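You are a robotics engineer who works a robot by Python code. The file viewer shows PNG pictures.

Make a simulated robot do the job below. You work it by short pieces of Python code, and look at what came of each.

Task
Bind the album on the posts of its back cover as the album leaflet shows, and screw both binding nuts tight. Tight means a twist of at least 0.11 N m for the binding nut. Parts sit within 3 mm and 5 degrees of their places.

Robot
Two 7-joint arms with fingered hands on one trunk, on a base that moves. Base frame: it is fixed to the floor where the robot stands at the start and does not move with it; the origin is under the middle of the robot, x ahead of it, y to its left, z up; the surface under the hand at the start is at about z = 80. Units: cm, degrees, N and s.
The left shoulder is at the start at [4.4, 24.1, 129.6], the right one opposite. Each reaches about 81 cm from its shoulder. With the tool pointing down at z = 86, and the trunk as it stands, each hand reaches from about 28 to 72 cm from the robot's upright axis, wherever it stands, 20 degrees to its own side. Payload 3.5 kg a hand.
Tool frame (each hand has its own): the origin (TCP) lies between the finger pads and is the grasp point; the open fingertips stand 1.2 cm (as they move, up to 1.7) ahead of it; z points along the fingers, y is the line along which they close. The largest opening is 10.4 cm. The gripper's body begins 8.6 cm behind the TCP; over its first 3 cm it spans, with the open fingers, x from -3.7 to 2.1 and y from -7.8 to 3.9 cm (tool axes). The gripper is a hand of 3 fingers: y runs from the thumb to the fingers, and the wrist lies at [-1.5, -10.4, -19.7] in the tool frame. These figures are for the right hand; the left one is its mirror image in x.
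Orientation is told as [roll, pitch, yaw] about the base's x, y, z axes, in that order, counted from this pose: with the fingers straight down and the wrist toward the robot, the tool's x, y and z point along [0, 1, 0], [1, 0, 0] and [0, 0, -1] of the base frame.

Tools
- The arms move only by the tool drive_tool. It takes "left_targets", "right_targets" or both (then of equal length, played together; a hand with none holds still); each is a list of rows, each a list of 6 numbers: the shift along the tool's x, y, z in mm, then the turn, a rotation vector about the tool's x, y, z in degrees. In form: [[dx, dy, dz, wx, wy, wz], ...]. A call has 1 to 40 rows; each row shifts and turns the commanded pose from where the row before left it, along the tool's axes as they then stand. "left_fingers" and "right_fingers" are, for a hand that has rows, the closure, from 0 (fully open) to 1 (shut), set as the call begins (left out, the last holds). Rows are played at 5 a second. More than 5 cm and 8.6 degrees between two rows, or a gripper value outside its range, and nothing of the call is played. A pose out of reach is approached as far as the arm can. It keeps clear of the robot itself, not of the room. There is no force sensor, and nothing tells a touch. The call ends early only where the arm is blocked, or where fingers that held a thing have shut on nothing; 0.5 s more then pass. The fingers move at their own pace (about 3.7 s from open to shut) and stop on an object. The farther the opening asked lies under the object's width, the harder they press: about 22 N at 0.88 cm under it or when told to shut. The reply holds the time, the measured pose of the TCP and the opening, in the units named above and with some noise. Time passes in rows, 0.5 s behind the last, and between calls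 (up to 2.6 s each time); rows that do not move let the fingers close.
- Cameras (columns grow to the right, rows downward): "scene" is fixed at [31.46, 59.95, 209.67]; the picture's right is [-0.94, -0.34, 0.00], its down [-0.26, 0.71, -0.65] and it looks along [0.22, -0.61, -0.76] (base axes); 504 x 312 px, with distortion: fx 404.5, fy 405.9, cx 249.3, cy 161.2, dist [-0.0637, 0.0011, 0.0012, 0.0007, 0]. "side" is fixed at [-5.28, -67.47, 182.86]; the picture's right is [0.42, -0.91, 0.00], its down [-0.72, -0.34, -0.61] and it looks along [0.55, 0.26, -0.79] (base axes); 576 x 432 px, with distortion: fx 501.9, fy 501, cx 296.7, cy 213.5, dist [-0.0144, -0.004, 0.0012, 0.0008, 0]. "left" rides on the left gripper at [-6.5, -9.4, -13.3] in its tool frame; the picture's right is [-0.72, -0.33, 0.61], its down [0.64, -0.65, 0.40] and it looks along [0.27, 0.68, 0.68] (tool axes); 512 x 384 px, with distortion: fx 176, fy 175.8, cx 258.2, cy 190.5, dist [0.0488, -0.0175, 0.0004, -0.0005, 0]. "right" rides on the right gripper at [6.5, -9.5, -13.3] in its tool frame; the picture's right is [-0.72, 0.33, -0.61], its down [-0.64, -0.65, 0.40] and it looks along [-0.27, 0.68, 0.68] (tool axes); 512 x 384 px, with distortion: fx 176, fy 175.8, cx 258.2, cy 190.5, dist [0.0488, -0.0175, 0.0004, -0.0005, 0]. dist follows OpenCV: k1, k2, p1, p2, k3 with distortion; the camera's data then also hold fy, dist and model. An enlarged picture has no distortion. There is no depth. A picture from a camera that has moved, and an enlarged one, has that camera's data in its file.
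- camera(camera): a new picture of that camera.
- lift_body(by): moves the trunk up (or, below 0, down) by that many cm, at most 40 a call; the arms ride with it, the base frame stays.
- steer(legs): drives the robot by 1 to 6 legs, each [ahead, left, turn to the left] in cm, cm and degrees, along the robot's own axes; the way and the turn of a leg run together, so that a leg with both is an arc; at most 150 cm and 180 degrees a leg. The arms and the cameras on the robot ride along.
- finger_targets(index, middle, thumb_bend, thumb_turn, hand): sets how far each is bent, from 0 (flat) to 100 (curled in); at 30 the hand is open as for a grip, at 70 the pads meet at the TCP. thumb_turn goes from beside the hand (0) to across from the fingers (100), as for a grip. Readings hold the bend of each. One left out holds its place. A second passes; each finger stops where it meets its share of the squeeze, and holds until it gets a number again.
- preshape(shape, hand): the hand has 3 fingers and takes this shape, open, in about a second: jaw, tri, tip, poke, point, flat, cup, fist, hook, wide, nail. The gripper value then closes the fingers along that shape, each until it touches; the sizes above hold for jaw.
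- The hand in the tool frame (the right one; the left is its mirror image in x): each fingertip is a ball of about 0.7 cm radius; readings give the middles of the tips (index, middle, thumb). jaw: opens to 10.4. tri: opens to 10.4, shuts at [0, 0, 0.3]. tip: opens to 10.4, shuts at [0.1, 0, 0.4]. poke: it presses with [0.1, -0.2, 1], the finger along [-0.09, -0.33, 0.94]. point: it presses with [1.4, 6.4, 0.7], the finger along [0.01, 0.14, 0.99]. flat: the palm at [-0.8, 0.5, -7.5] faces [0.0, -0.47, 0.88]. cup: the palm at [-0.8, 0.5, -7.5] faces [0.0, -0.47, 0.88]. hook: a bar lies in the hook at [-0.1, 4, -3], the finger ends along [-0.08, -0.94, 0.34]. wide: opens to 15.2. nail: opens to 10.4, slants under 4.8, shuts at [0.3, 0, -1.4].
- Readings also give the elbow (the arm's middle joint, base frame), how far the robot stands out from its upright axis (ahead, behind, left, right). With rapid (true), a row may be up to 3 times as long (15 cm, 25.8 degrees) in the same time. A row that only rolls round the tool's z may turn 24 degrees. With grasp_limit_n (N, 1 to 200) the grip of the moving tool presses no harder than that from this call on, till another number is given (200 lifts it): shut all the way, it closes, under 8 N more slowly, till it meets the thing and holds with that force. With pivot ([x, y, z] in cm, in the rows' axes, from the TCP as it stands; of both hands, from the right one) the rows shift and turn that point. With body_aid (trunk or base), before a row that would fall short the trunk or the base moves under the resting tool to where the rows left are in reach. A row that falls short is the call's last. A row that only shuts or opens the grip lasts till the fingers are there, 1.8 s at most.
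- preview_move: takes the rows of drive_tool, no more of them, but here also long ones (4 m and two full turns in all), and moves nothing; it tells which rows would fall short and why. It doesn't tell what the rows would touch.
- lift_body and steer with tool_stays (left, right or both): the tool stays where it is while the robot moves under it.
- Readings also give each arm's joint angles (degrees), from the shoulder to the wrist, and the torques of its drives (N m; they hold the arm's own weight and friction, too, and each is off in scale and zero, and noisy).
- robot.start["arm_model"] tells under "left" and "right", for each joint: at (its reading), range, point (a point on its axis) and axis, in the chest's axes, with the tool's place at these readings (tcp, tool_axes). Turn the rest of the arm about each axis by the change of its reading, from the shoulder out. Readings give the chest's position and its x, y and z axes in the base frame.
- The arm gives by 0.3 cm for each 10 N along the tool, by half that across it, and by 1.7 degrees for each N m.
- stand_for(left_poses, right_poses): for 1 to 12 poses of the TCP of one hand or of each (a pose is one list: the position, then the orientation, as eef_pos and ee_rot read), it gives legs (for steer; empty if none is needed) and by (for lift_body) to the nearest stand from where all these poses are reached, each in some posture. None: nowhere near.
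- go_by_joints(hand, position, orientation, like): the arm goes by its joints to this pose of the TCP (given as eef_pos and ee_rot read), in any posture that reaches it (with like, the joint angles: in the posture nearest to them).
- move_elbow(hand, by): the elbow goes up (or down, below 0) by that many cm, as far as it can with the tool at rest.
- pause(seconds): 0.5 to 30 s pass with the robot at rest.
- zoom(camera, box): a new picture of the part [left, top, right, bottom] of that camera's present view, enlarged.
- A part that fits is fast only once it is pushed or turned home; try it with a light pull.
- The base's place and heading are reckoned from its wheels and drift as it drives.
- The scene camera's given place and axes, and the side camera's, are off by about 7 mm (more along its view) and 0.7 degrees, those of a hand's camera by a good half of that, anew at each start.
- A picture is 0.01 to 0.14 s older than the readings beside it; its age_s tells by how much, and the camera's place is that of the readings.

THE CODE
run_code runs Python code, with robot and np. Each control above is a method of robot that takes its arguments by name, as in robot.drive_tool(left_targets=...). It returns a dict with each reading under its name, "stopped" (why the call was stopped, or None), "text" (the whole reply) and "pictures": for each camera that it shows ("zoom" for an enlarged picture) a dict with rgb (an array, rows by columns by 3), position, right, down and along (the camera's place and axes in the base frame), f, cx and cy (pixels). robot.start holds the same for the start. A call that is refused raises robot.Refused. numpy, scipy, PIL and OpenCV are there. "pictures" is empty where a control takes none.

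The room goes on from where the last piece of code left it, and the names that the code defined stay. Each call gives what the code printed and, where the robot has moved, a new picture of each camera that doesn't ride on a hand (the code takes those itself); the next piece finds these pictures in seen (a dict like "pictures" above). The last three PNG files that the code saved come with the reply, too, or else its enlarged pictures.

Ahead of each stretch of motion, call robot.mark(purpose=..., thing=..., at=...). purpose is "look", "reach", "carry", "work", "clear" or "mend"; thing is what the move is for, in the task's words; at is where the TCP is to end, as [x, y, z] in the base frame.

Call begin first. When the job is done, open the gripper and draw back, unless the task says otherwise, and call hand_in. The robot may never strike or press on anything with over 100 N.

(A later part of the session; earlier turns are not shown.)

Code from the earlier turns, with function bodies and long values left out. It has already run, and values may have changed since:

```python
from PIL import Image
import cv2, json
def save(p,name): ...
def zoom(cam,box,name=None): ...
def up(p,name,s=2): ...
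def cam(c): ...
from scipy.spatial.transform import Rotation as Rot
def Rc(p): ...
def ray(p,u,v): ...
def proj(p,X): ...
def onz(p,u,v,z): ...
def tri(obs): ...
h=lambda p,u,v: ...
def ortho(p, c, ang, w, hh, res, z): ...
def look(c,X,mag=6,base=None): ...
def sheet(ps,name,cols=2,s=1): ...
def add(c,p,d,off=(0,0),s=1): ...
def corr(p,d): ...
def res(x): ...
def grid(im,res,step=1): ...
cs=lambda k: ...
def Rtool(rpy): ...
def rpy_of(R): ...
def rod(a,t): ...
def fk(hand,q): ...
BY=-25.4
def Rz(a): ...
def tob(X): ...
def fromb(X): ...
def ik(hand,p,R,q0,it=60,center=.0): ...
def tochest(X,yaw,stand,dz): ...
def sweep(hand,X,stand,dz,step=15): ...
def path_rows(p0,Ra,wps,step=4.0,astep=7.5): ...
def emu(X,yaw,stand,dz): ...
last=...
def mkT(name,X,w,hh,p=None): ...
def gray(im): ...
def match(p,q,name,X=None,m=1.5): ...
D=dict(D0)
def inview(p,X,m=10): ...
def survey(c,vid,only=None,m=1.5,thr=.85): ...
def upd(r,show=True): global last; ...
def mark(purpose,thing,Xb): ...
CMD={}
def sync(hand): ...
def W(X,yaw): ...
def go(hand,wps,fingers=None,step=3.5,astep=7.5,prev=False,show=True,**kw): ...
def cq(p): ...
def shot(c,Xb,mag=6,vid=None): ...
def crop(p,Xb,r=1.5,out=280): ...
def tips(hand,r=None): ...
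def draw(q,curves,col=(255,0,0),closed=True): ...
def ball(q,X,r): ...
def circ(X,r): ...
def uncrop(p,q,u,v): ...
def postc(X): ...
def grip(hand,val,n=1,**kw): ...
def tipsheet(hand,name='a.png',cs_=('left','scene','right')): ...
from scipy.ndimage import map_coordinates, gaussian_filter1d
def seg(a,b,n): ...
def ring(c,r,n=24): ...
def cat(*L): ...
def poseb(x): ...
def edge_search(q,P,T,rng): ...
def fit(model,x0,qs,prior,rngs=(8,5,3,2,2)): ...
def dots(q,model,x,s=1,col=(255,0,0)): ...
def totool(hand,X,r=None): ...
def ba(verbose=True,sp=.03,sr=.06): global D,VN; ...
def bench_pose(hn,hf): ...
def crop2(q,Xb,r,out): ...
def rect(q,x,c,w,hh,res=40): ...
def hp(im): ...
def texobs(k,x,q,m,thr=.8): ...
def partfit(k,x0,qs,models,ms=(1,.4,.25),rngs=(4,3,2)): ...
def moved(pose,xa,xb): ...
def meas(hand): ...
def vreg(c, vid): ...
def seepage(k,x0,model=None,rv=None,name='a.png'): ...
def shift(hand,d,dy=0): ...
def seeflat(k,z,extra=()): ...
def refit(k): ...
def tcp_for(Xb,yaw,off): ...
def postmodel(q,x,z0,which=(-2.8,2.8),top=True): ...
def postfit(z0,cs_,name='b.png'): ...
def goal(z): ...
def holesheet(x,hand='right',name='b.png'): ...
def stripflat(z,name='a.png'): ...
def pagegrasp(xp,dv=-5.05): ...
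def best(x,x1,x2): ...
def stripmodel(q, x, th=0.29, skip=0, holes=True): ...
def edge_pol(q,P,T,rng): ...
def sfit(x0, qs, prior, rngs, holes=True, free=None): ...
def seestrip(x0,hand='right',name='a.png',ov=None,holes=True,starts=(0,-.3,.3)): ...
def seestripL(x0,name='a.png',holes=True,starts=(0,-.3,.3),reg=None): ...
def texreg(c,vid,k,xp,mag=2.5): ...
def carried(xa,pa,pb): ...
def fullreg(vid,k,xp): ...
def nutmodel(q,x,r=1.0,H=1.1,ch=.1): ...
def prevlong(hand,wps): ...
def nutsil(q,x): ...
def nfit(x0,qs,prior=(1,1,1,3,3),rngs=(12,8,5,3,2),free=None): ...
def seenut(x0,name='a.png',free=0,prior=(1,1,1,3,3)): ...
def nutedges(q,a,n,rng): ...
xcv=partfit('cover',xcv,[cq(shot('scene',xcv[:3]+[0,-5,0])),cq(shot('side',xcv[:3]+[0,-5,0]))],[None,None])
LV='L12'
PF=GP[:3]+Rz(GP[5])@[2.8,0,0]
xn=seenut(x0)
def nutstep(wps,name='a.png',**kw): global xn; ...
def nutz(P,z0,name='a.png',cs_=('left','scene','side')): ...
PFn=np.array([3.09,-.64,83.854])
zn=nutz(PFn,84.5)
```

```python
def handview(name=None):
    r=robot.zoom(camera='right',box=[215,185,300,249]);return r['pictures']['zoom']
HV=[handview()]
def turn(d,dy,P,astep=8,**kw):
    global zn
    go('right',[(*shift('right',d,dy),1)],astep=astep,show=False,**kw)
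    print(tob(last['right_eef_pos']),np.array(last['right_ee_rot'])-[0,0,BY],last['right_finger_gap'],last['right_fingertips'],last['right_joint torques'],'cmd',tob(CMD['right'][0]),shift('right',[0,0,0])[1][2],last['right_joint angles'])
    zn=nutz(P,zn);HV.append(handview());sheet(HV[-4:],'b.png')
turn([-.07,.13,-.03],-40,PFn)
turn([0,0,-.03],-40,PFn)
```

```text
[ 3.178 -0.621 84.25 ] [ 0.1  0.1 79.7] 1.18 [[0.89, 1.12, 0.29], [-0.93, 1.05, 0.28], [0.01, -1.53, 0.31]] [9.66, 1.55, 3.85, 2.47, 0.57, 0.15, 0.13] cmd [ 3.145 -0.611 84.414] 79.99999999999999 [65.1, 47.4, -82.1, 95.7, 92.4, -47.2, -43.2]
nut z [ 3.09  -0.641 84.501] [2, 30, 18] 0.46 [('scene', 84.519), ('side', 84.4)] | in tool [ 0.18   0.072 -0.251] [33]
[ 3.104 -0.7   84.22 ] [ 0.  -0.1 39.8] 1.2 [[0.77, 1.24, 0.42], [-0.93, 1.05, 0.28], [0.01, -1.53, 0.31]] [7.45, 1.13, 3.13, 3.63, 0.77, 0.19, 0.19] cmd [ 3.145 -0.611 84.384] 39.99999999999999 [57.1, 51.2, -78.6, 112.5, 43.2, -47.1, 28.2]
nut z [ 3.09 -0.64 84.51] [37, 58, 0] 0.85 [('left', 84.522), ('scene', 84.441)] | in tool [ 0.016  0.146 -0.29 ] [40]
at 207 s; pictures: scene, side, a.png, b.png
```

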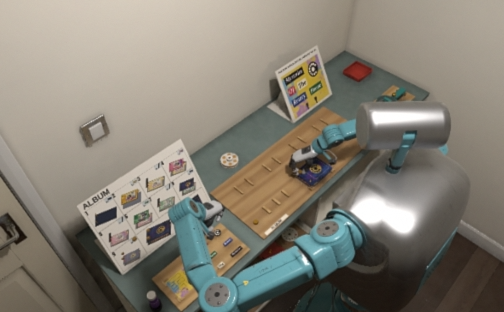

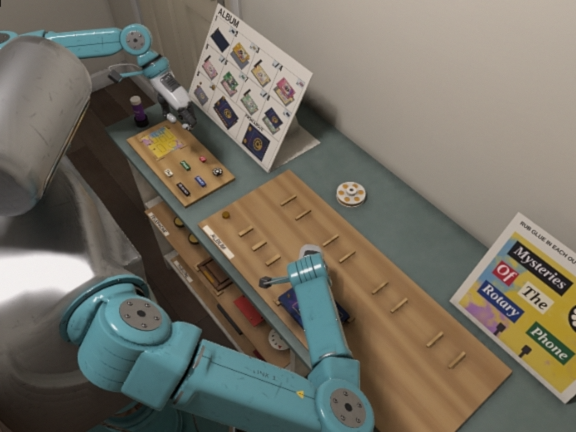

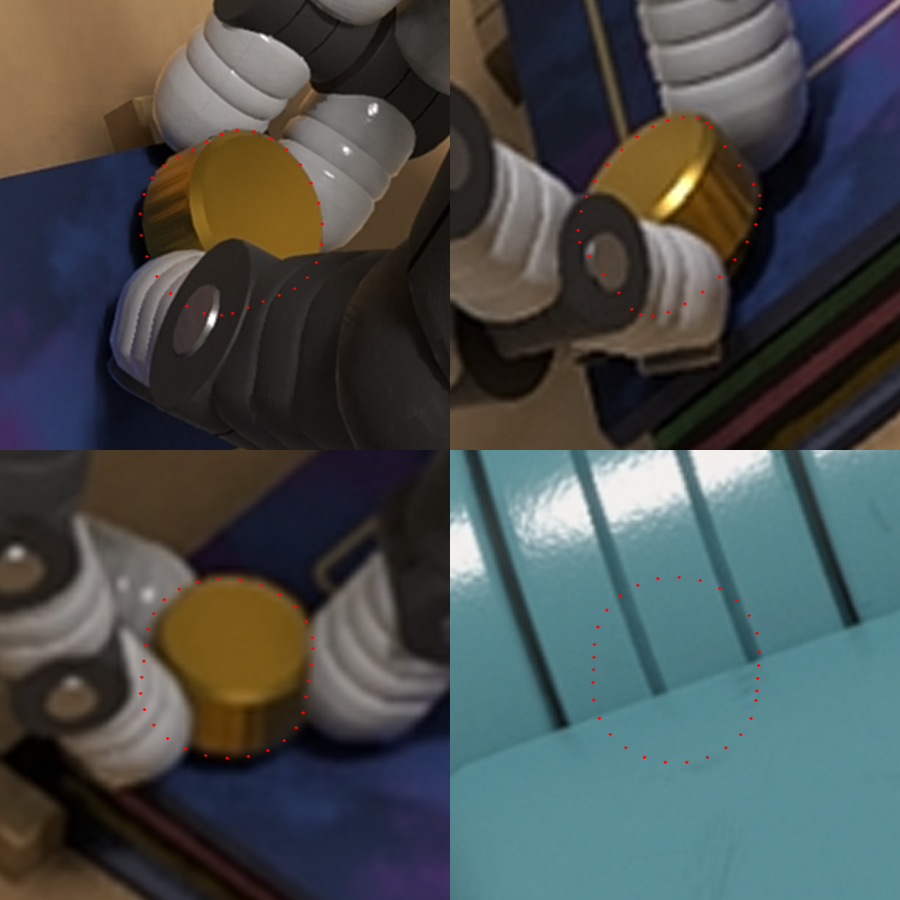

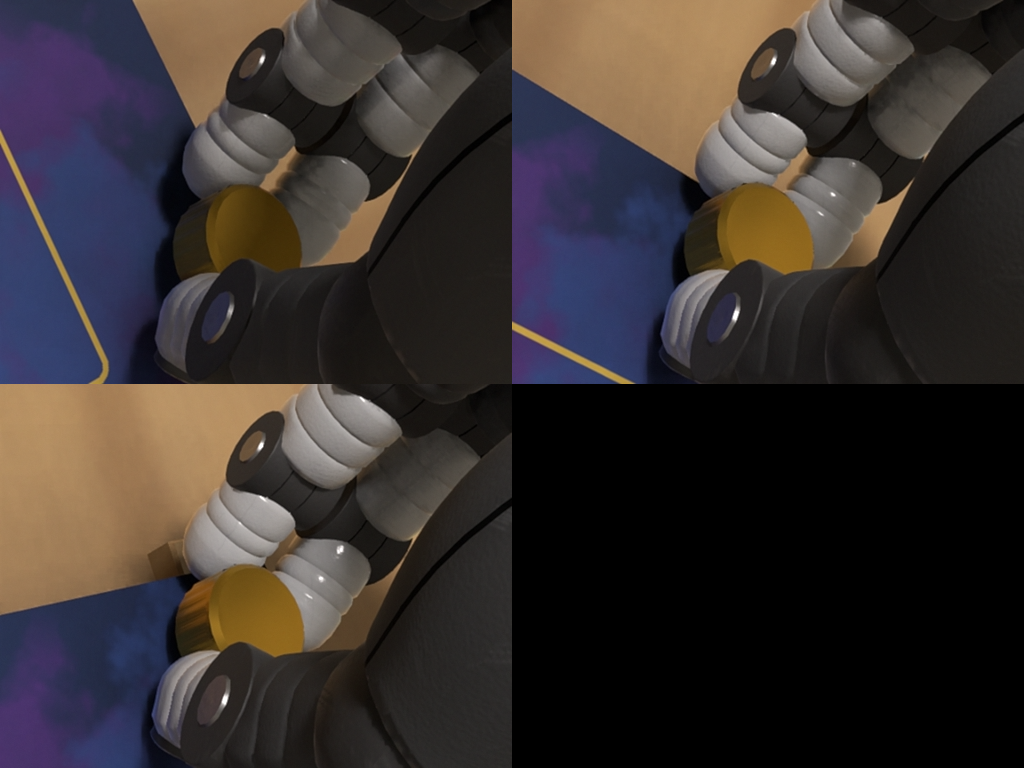

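```python
go('right',[(*shift('right',[0,0,-.06],-95),1)],prev=True)
turn([0.03,0.03,-.03],-48,PFn)
turn([0,0,-.03],-47,PFn)
xn=seenut(np.r_[PFn[:2],zn,0,0,0],'c.png')
```

```text
13 every row is in reach
[ 3.073 -0.682 84.12 ] [ 0.2 -0.5 -8.2] 1.21 [[0.77, 1.24, 0.42], [-0.93, 1.05, 0.28], [0.17, -1.48, 0.28]] [7.44, 0.07, 2.71, 3.01, 0.45, 0.39, 0.07] cmd [ 3.175 -0.581 84.354] -8.000000000000002 [46.8, 39.0, -70.9, 117.3, 13.9, -85.1, 78.4]
nut z [ 3.088 -0.641 84.488] [59, 70, 48] 0.75 [('left', 84.51), ('scene', 84.475), ('side', 84.408)] | in tool [-0.239  0.155 -0.367] [53]
[ 3.15  -0.657 84.08 ] [  0.1  -0.3 -55.1] 1.28 [[0.77, 1.24, 0.42], [-0.93, 1.05, 0.28], [0.03, -1.43, 0.31]] [10.02, -2.03, 3.24, 2.77, 0.43, 0.5, -0.01] cmd [ 3.175 -0.581 84.324] -54.99999999999998 [54.9, 23.9, -76.9, 103.7, 20.9, -114.9, 120.7]
nut z [ 3.089 -0.641 84.474] [32, 0, 51] 0.85 [('left', 84.503), ('side', 84.407)] | in tool [-0.052  0.116 -0.394] [46]
nut [ 3.03  -0.671 84.522  0.272  0.226  0.    -0.912 -7.812] [43, 37, 0, 50] 0.35 tool [-0.106 -0.055 -0.443]
at 210 s; pictures: scene, side, a.png, b.png, c.png
```

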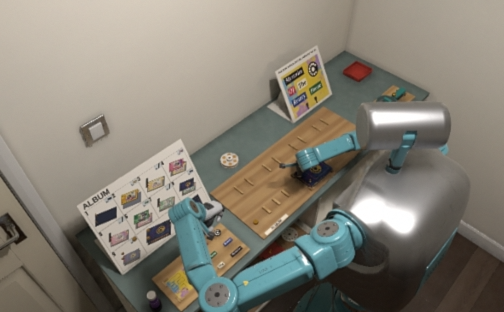

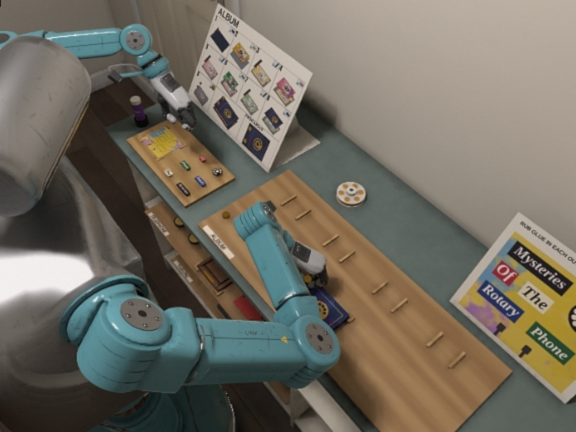

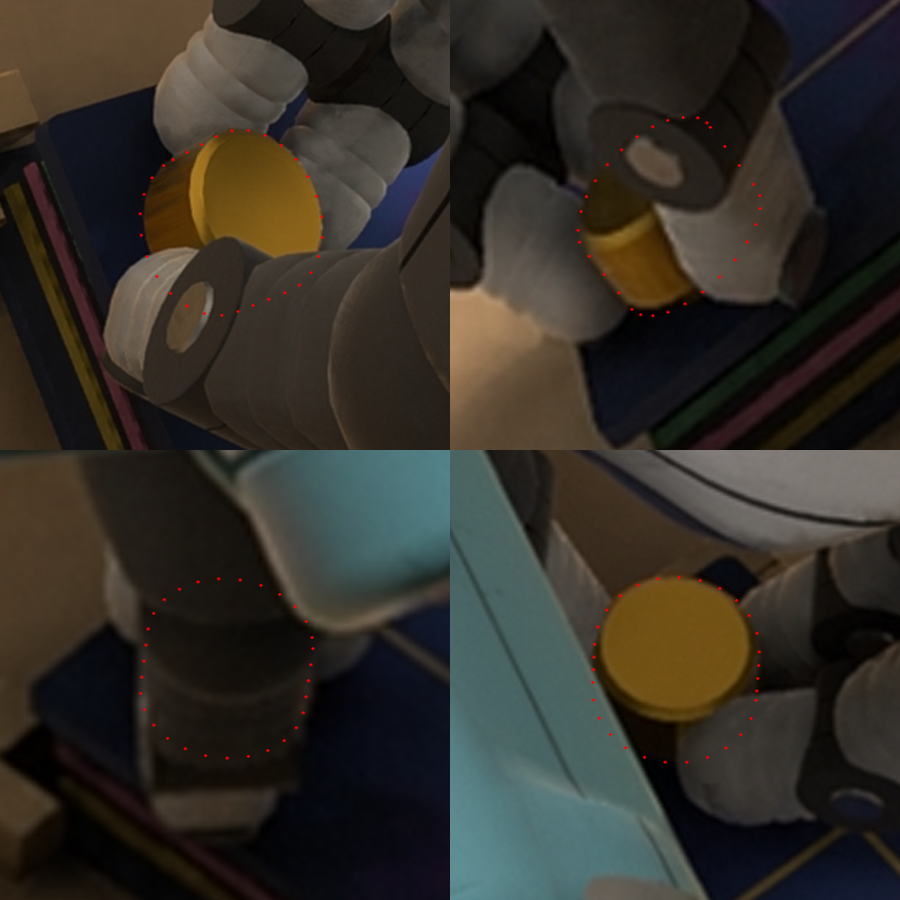

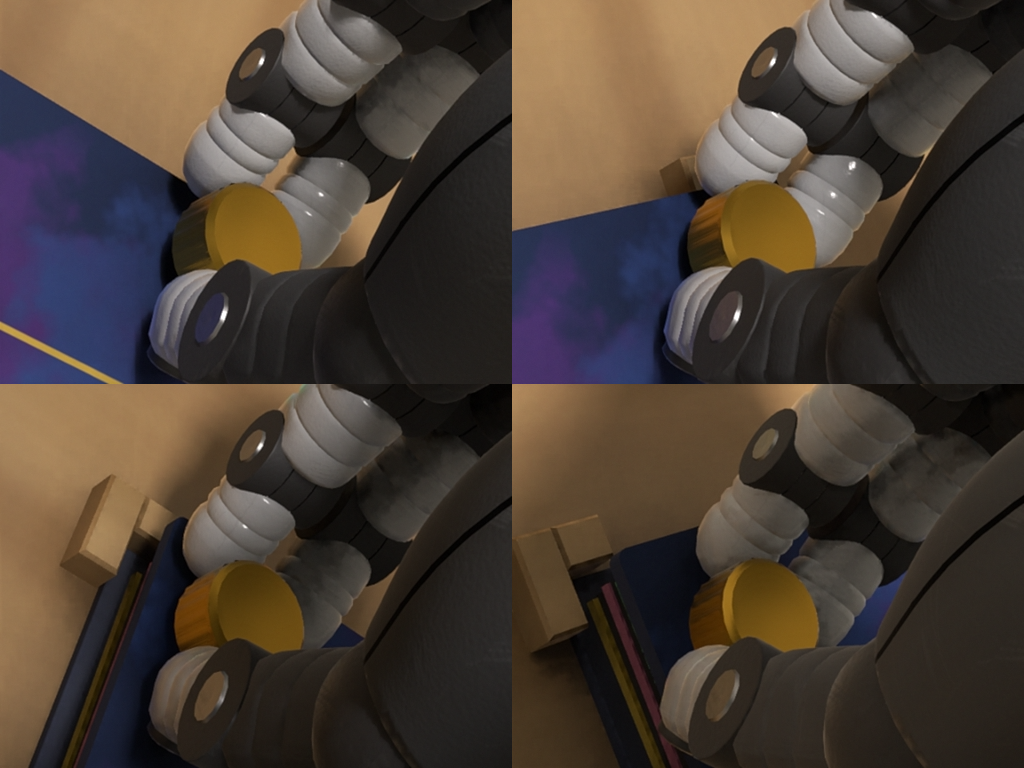

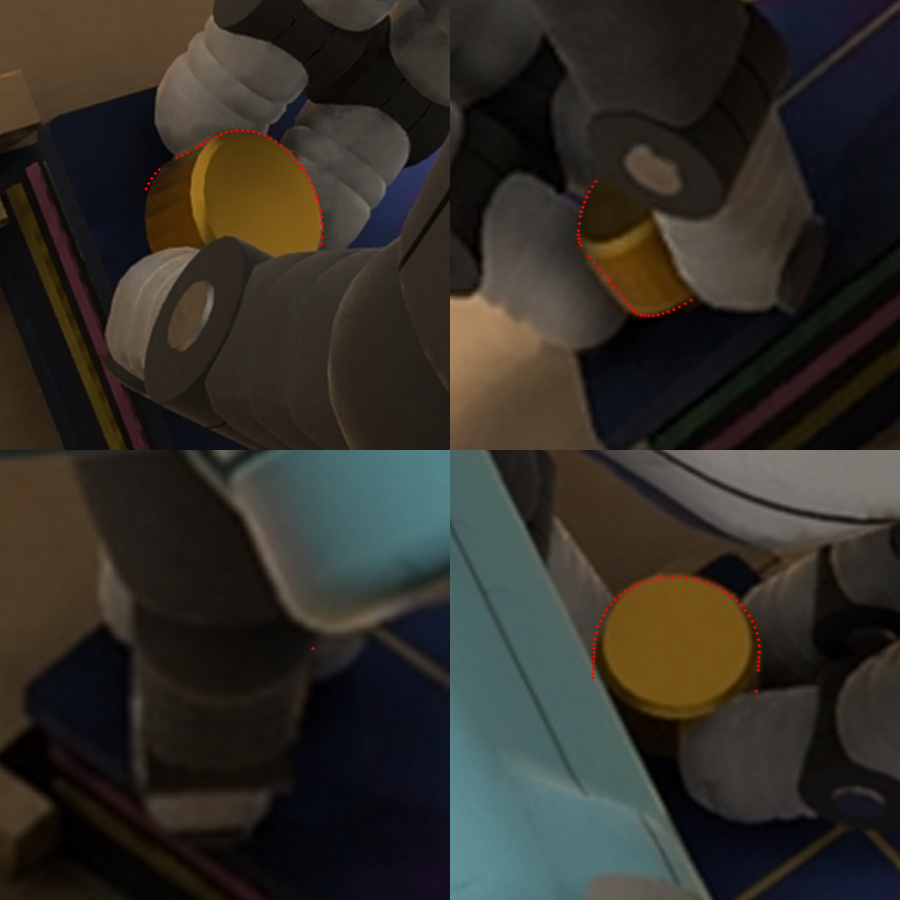

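```python
def rollrows(dy,n): return [[0,0,0,0,0,-dy/n]]*n
for y in(175,185,195):print(y,robot.preview_move(right_targets=rollrows(y+55,14))['text'].split('\n')[0])
def roll(dy,step=20,pre=(),show=False,**kw):
    n=int(np.ceil(abs(dy)/step));rows=[list(map(float,r)) for r in list(pre)+rollrows(dy,n)]
    r=upd(robot.drive_tool(right_targets=rows,**kw),show);p,R=CMD['right']
    for row in rows:p=p+R@np.array(row[:3])/10;R=R@Rot.from_rotvec(np.radians(row[3:])).as_matrix()
    CMD['right']=(p,R)
    if r['stopped']:print(r['text']);sync('right')
def snap(P):
    return [shot(c,np.r_[P[:2],83.7],6,LV if c=='left' else None) for c in('left','scene','side')]
upd(robot.drive_tool(right_targets=[[0]*6],right_fingers=.68),False);print(last['right_finger_gap'],last['right_fingertips'])
roll(47,16,pre=[[0,0,-2.5,0,0,0]])
SN=[snap(PFn)];xn=seenut(np.r_[PFn[:2],84.5,0,0,0],'a.png');zn=nutz(PFn,84.5,'c.png')
p=handview();im=np.asarray(p['rgb']).astype(float)[150:330,150:330];im=cv2.resize(np.clip((im-20)*2,0,255).astype(np.uint8),None,fx=4,fy=4,interpolation=cv2.INTER_CUBIC);Image.fromarray(im).save('b.png')
```

```text
175 every row is in reach
185 every row is in reach
195 every row is in reach
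3.65 [[0.76, 2.79, 0.37], [-0.86, 2.51, 0.36], [0.01, -2.45, 0.31]]
nut [ 3.073 -0.65  84.488  2.219  3.445 -0.     2.429  2.023] [80, 89, 92, 51] 0.46 tool [-0.134 -0.074 -0.239]
nut z [ 3.088 -0.639 84.474] [78, 90, 55] 0.63 [('left', 84.481), ('scene', 84.462), ('side', 84.459)] | in tool [-0.202 -0.076 -0.225] [80]
at 213 s; pictures: scene, side, a.png, c.png, b.png
```

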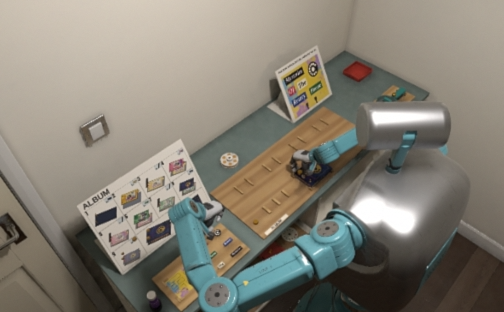

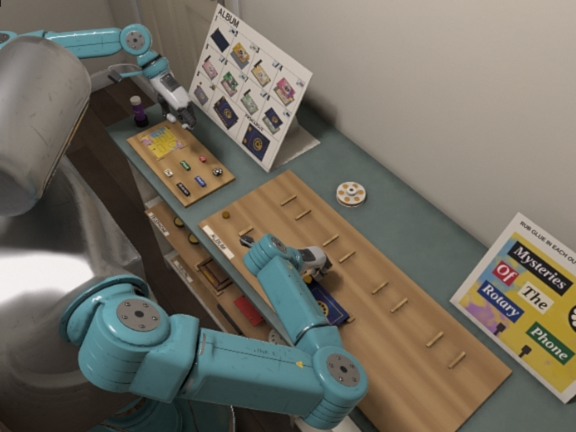

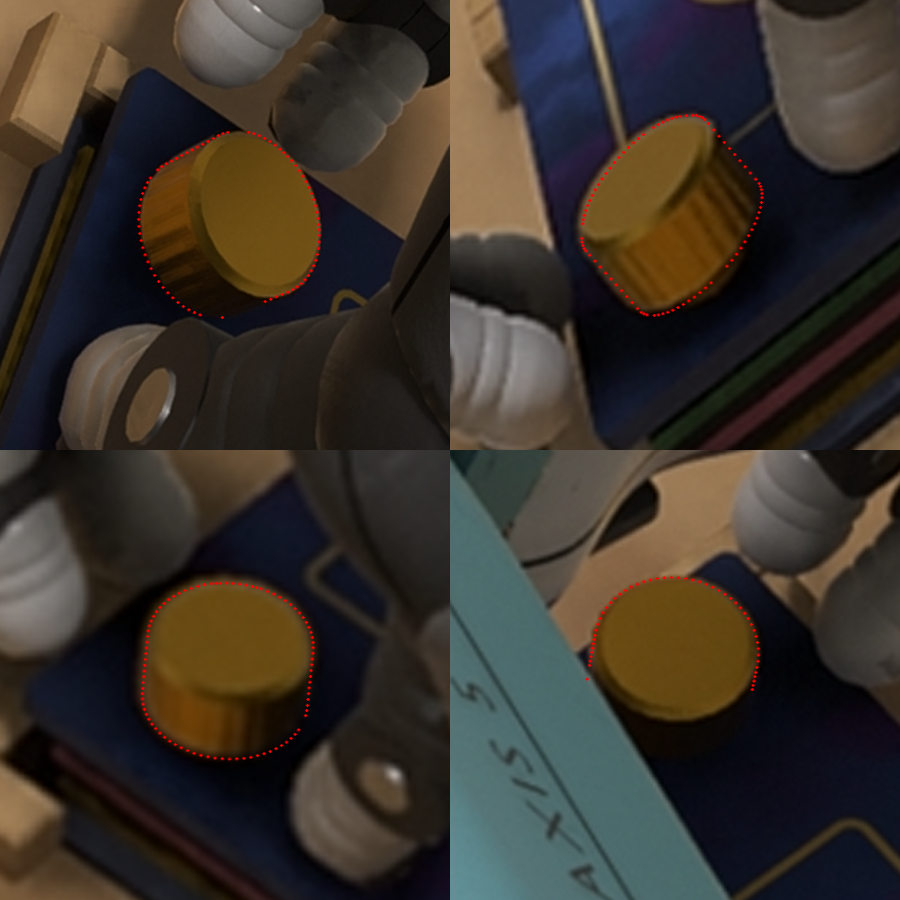

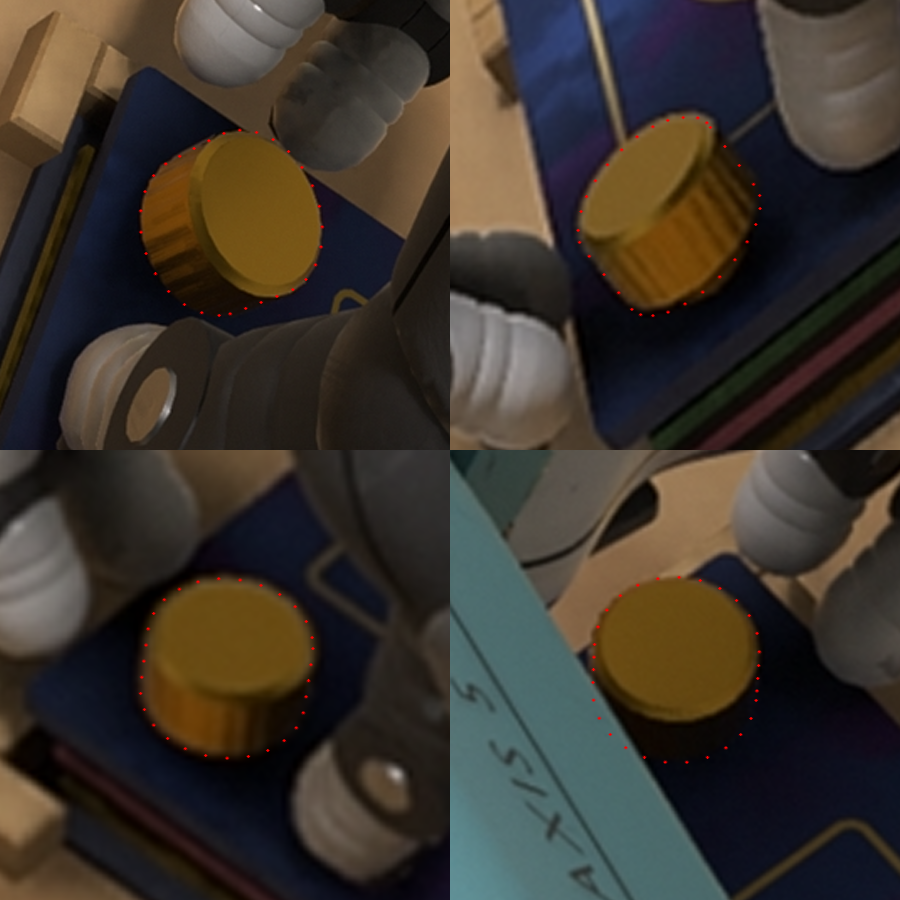

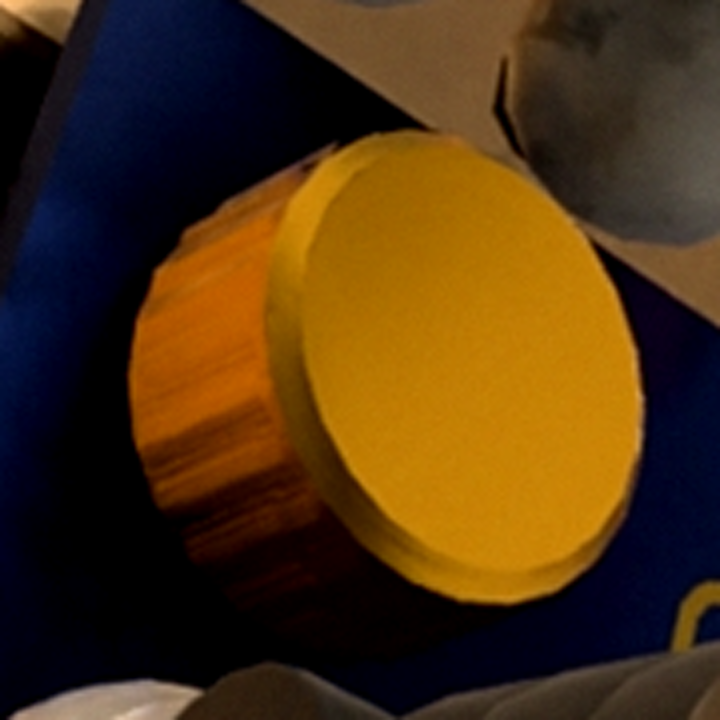

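```python
roll(183,20,show=True)
q=cq(shot('right',np.r_[PFn[:2],zn],5));xr,nr,er,Er=nfit(np.r_[PFn[:2],zn,0,0,0],[q],(1,1,.001,.05,.05),(14,10,6,3));tl_=totool('right',fromb(xr[:3]));print(tl_,nr)
d=Rtool([0,0,175])@(tl_-[.03,.1,-.2]);print(d)
if np.abs(d).max()<.45:
    go('right',[(*shift('right',d),1)],show=False)
    grip('right',1,grasp_limit_n=12)
    zn=nutz(PFn,zn);HV.append(handview())
    turn([0,0,0],-55,PFn)
```

```text
left b [ 1.884 46.421 98.   ] [  0.    0.2 -75.4] gap 2.32 q [69.5, 74.7, -67.1, 103.0, 111.8, -64.8, -54.5] elb [-25.  67. 119.]
right b [ 3.215 -0.515 84.21 ] [ -0.3   0.  175. ] gap 3.24 q [81.2, 16.0, -102.0, 56.0, 112.7, -95.4, -137.5] elb [ -7. -15. 114.]
t 216.2 stopped None [14.12, -12.66, -26.2] [17.54, -14.25, 122.82]
[ 0.414  0.184 -0.267] [60]
[-0.117 -0.375  0.067]
left b [ 1.893 46.426 98.   ] [  0.    0.2 -75.4] gap 2.32 q [69.5, 74.7, -67.1, 103.0, 111.8, -64.8, -54.5] elb [-25.  67. 119.]
right b [ 2.941 -0.822 84.24 ] [ -0.2   0.1 174.8] gap 0.94 q [81.3, 16.8, -102.0, 57.2, 112.5, -95.1, -137.0] elb [ -8. -16. 114.]
t 218.6 stopped None [14.12, -12.67, -26.2] [17.55, -14.25, 122.82]
[[0.89, 0.68, 0.3], [-0.9, 1.12, 0.42], [0.01, -1.61, 0.4]] [70.0, 67.0, 64.0, 100.0]
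nut z [ 3.09  -0.64  84.503] [59, 67, 0] 0.39 [('left', 84.509), ('scene', 84.466)] | in tool [-0.064 -0.046 -0.263] [33]
[ 2.963 -0.845 84.44 ] [ -0.1  -0.1 119.8] 0.9 [[0.81, 0.72, 0.43], [-0.78, 1.12, 0.36], [-0.05, -1.5, 0.3]] [14.08, 1.14, 4.67, 0.11, 0.29, -0.33, 0.08] cmd [ 3.058 -0.956 84.64 ] 120.00000000000004 [78.9, 35.8, -97.7, 76.7, 119.7, -65.9, -92.7]
nut z [ 3.09  -0.641 84.712] [23, 1, 28] 0.42 [('left', 84.73), ('side', 84.555)] | in tool [ 0.044 -0.03  -0.272] [30]
at 220 s; pictures: scene, side, a.png, b.png
```

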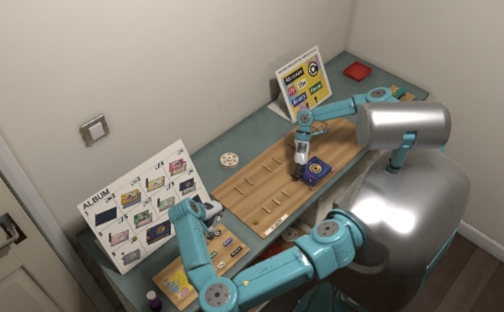

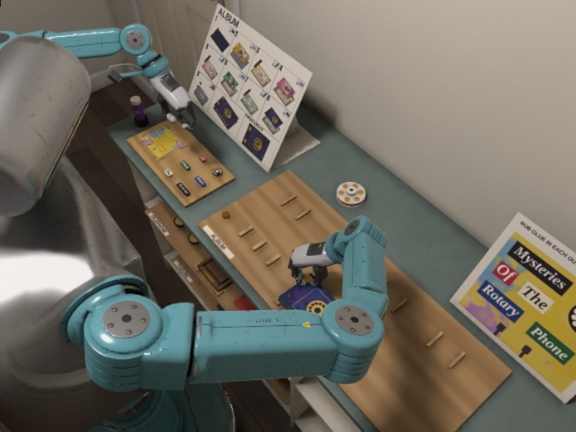

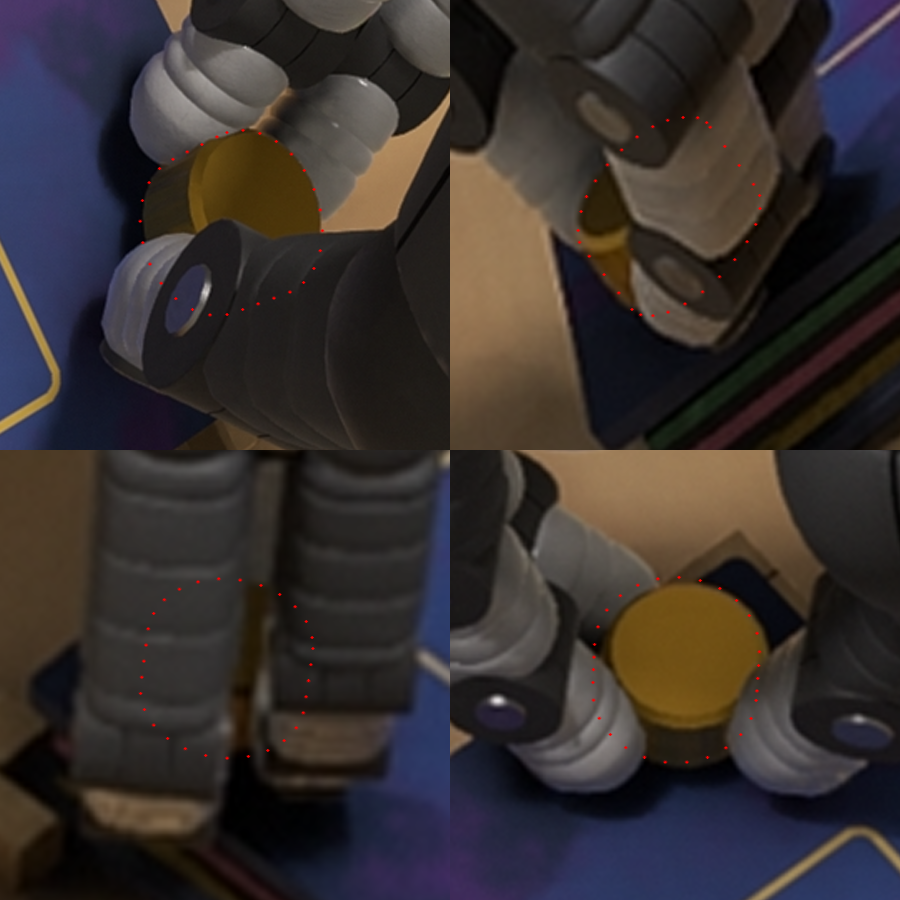

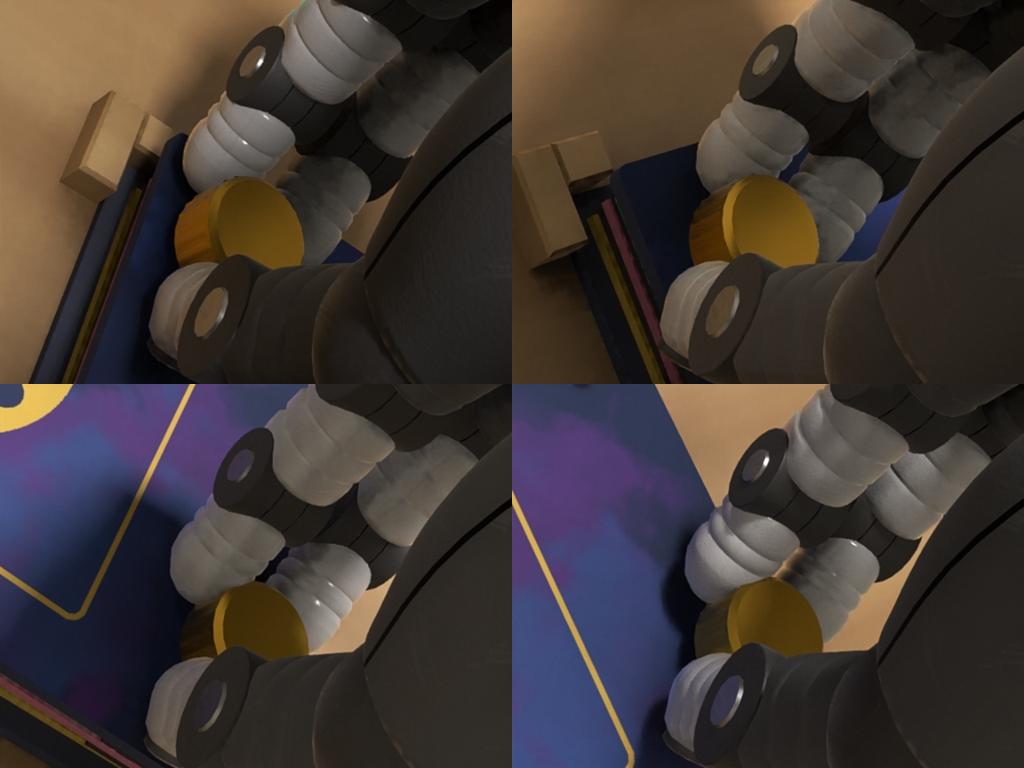

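```python
def album():
    qs=[cq(shot('left',xcv[:3]+[0,-5,0],6,LV)),cq(shot('scene',xcv[:3]+[0,-5,0])),cq(shot('side',xcv[:3]+[0,-5,0]))]
    return partfit('cover',xcv,qs,[None]*3),qs
x,qs=album();print(xcv)
sheet([crop2(q,xcv[:3]+[0,-3,-.5],8,500) for q in qs],'b.png')
xn=seenut(np.r_[PFn[:2],84.6,0,0,0],'a.png')
S=snap(PFn);sheet([crop(p,np.r_[PFn[:2],82.8],3,380) for p in SN[0]+S],'c.png',3)
```

```text
cover tex [ 0.232 -0.672 83.121  0.488 -0.811 -1.472] fin [ 0.247 -0.672 83.12   0.489 -0.778 -1.558] n [7, 10, 4] med 0.12 []
[ 0.227 -0.668 82.941 -0.145 -0.096 -1.482]
nut [ 3.09  -0.778 84.695  0.644  1.325  0.    -6.568 -4.067] [31, 21, 1, 40] 0.33 tool [-0.145 -0.004 -0.254]
at 220 s; pictures: b.png, a.png, c.png
```

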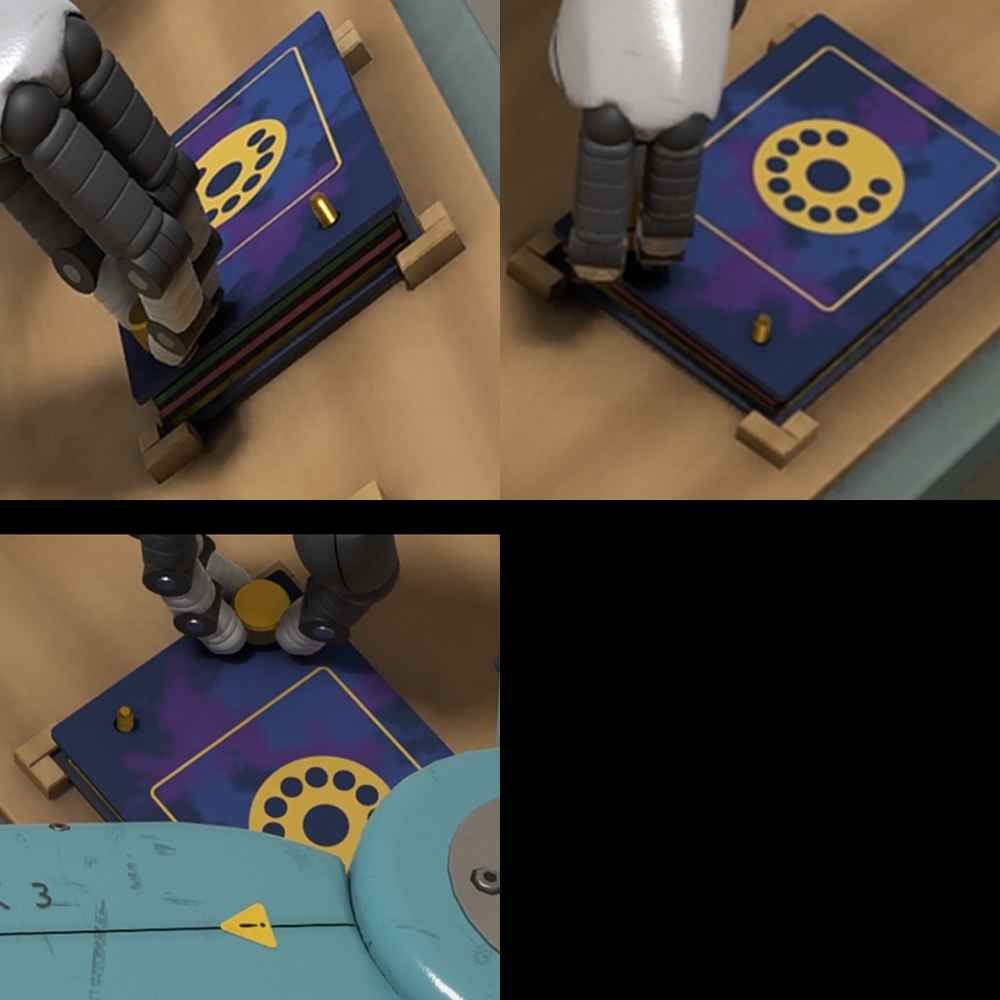

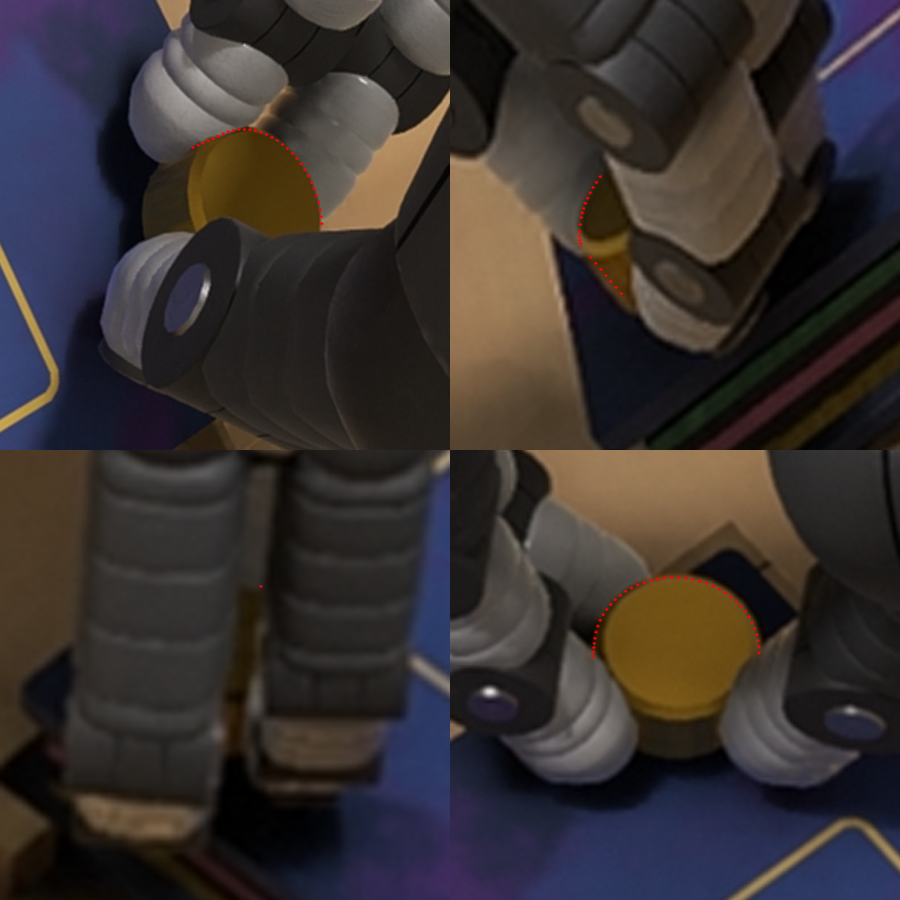

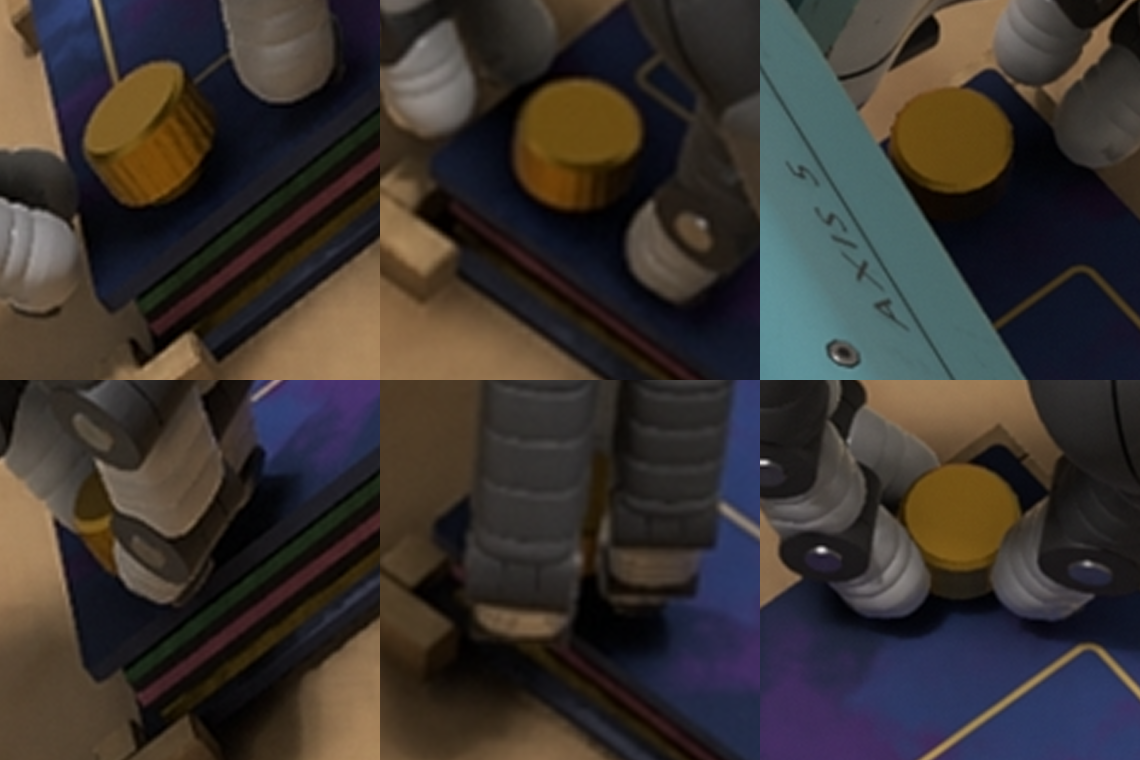

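```python
go('right',[(*shift('right',[.05,.22,-.28],-8),1),(*shift('right',[.08,.3,-.3],-80),1)],astep=8,show=False)
print(tob(last['right_eef_pos']),last['right_fingertips'],last['right_joint torques']);zn=nutz(PFn,84.47);HV.append(handview())
turn([.03,.03,-.01],-48,PFn)
x,qs=album();SN.append(snap(PFn))
sheet([crop(p,np.r_[PFn[:2],83.5],2.2,380) for p in SN[0]+SN[-1]],'c.png',3)
```

```text
[ 3.102 -0.602 84.09 ] [[0.92, 0.67, 0.47], [-0.79, 1.0, 0.35], [-0.05, -1.5, 0.3]] [9.18, 0.55, 4.2, 2.1, 0.27, 0.18, 0.02]
nut z [ 3.09  -0.64  84.463] [25, 50, 0] 0.69 [('left', 84.469), ('scene', 84.421)] | in tool [-0.052 -0.046 -0.373] [38]
[ 3.227 -0.631 84.18 ] [ 0.  -0.3 -8.3] 0.9 [[0.87, 0.78, 0.43], [-0.76, 1.17, 0.37], [-0.05, -1.5, 0.3]] [9.65, 1.17, 3.98, 3.44, 0.0, -0.03, 0.02] cmd [ 3.168 -0.626 84.33 ] -7.999999999999956 [63.5, 40.9, -90.4, 117.2, 19.9, -81.5, 91.6]
nut z [ 3.089 -0.64  84.503] [38, 50, 26] 0.47 [('left', 84.501), ('scene', 84.511), ('side', 84.281)] | in tool [-0.099 -0.184 -0.324] [42]
cover tex [ 0.184 -0.674 82.956 -0.038 -0.167 -1.239] fin [ 0.184 -0.674 82.957 -0.034 -0.167 -1.242] n [5, 4, 2] med 0.04 []
at 225 s; pictures: scene, side, a.png, b.png, c.png
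```

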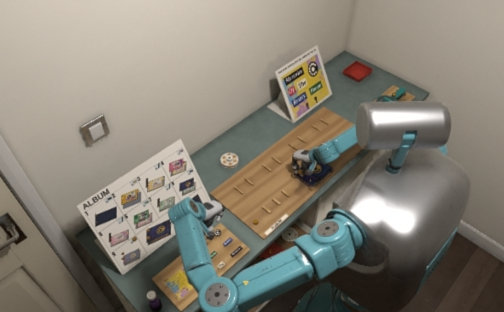

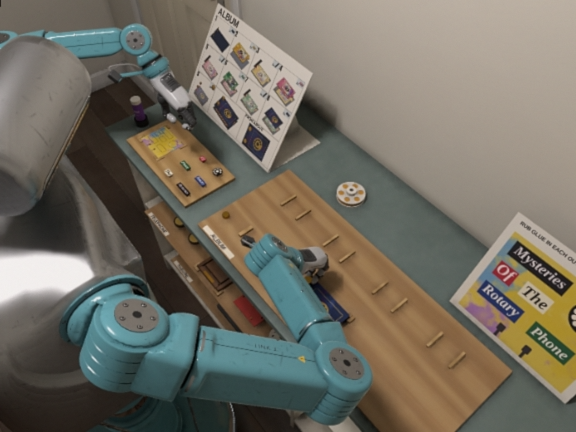

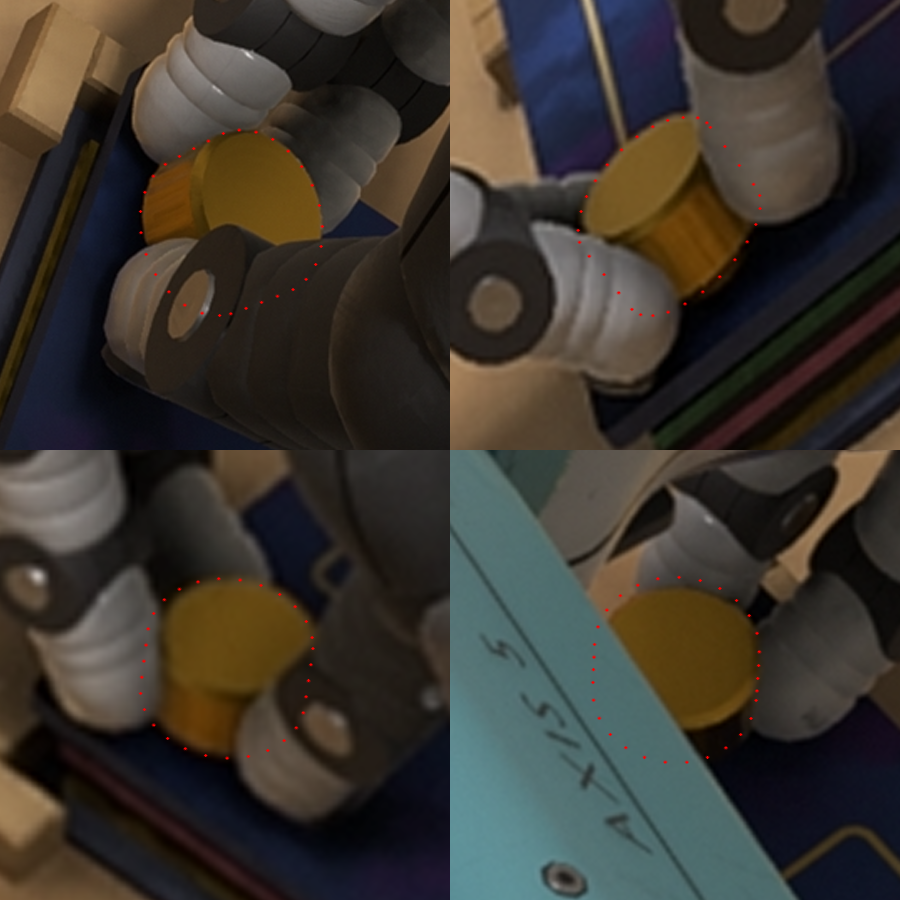

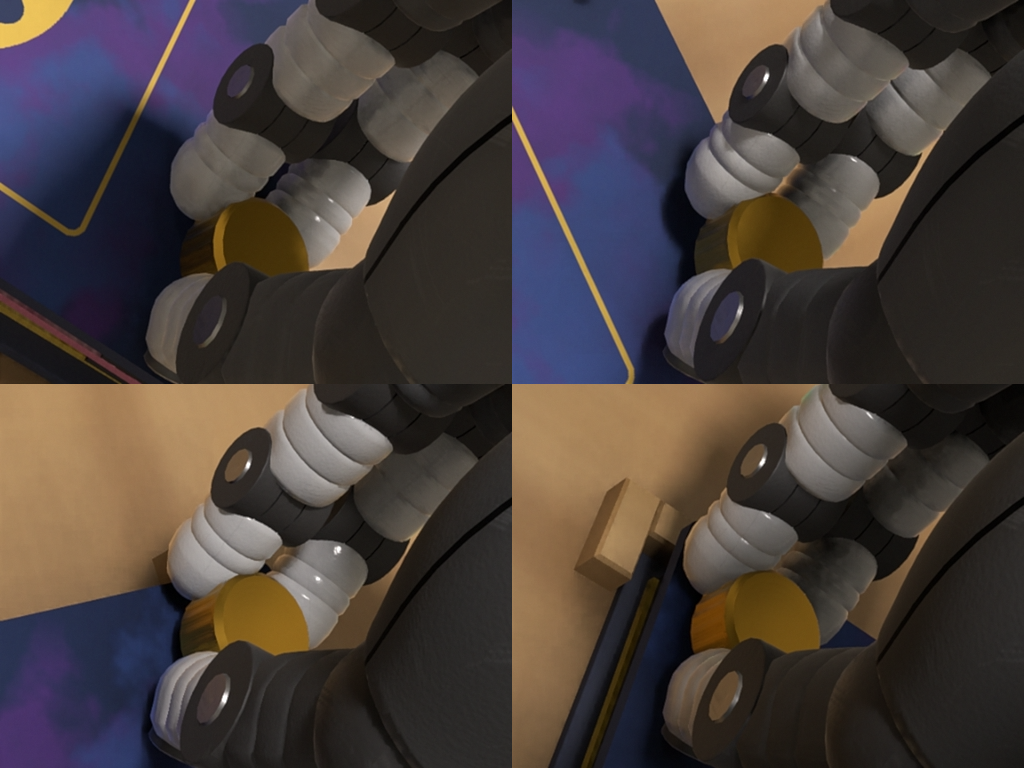

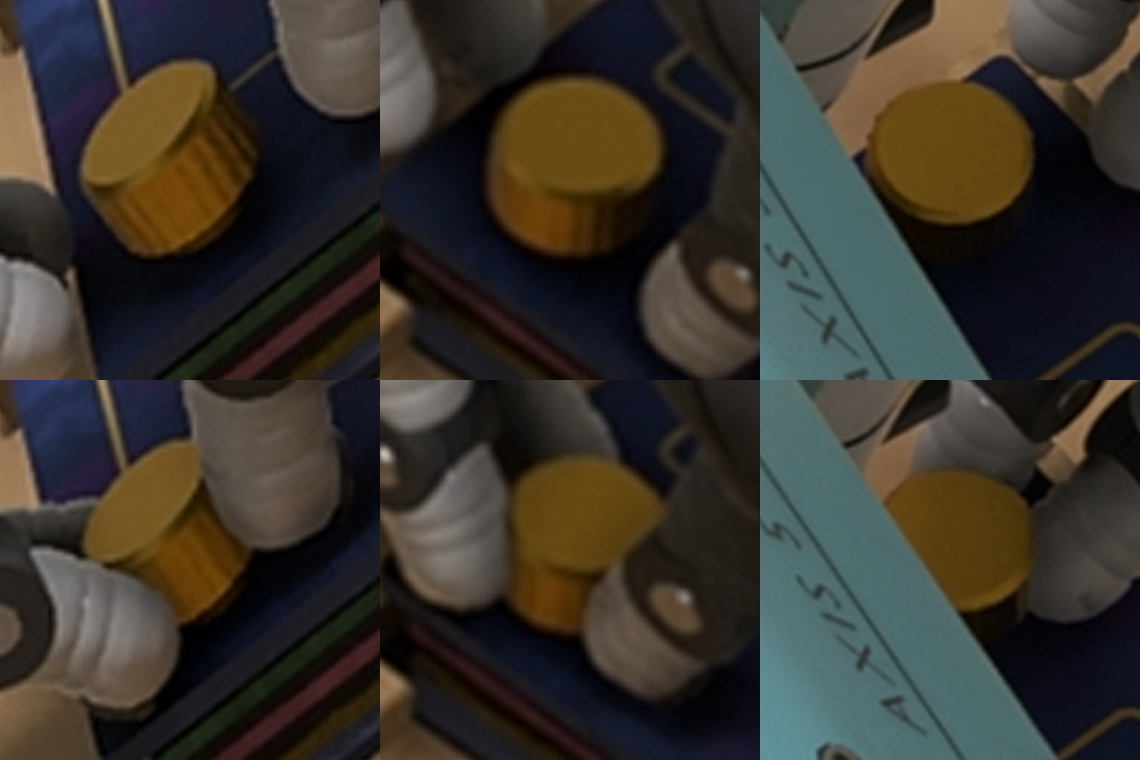

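```python
def unwrap(p,P,z):
    q=corr(p,D['right']);x=nfit(np.r_[P[:2],z,0,0,0],[q],(1,1,.001,.05,.05),(22,14,10,6,3))[0];t,R=poseb(x)
    c=q['position']-t;a0=np.degrees(np.arctan2(c[1],c[0]));A=np.radians(a0+np.arange(-85,85,.25));Z=np.linspace(-.15,-.9,40)
    X=t+np.stack([.95*np.cos(A)[None]+0*Z[:,None],.95*np.sin(A)[None]+0*Z[:,None],Z[:,None]+0*A[None]],-1)
    uv=proj(q,X.reshape(-1,3)).reshape(40,-1,2).astype(np.float32)
    return cv2.remap(np.asarray(q['rgb']).astype(np.uint8),uv[...,0],uv[...,1],cv2.INTER_CUBIC),a0
def prof(u):
    s=np.log(u[...,0].astype(float).mean(0)+5);return gaussian_filter1d(s,2)-gaussian_filter1d(s,20)
rows=[]
for p in HV:
    u,a0=unwrap(p,PFn,84.48);s=prof(u);print(round(a0-BY))
    b=np.repeat(np.clip(128+s*1500,0,255)[None,:,None],40,0).repeat(3,2)
    rows+=[np.clip(u*1.6,0,255),b]
Image.fromarray(np.concatenate(rows).astype(np.uint8)).resize((1020,80*len(HV))).save('a.png')
```

```text
-94
-135
185
138
91
-41
-96
185
137
at 225 s; pictures: a.png
```

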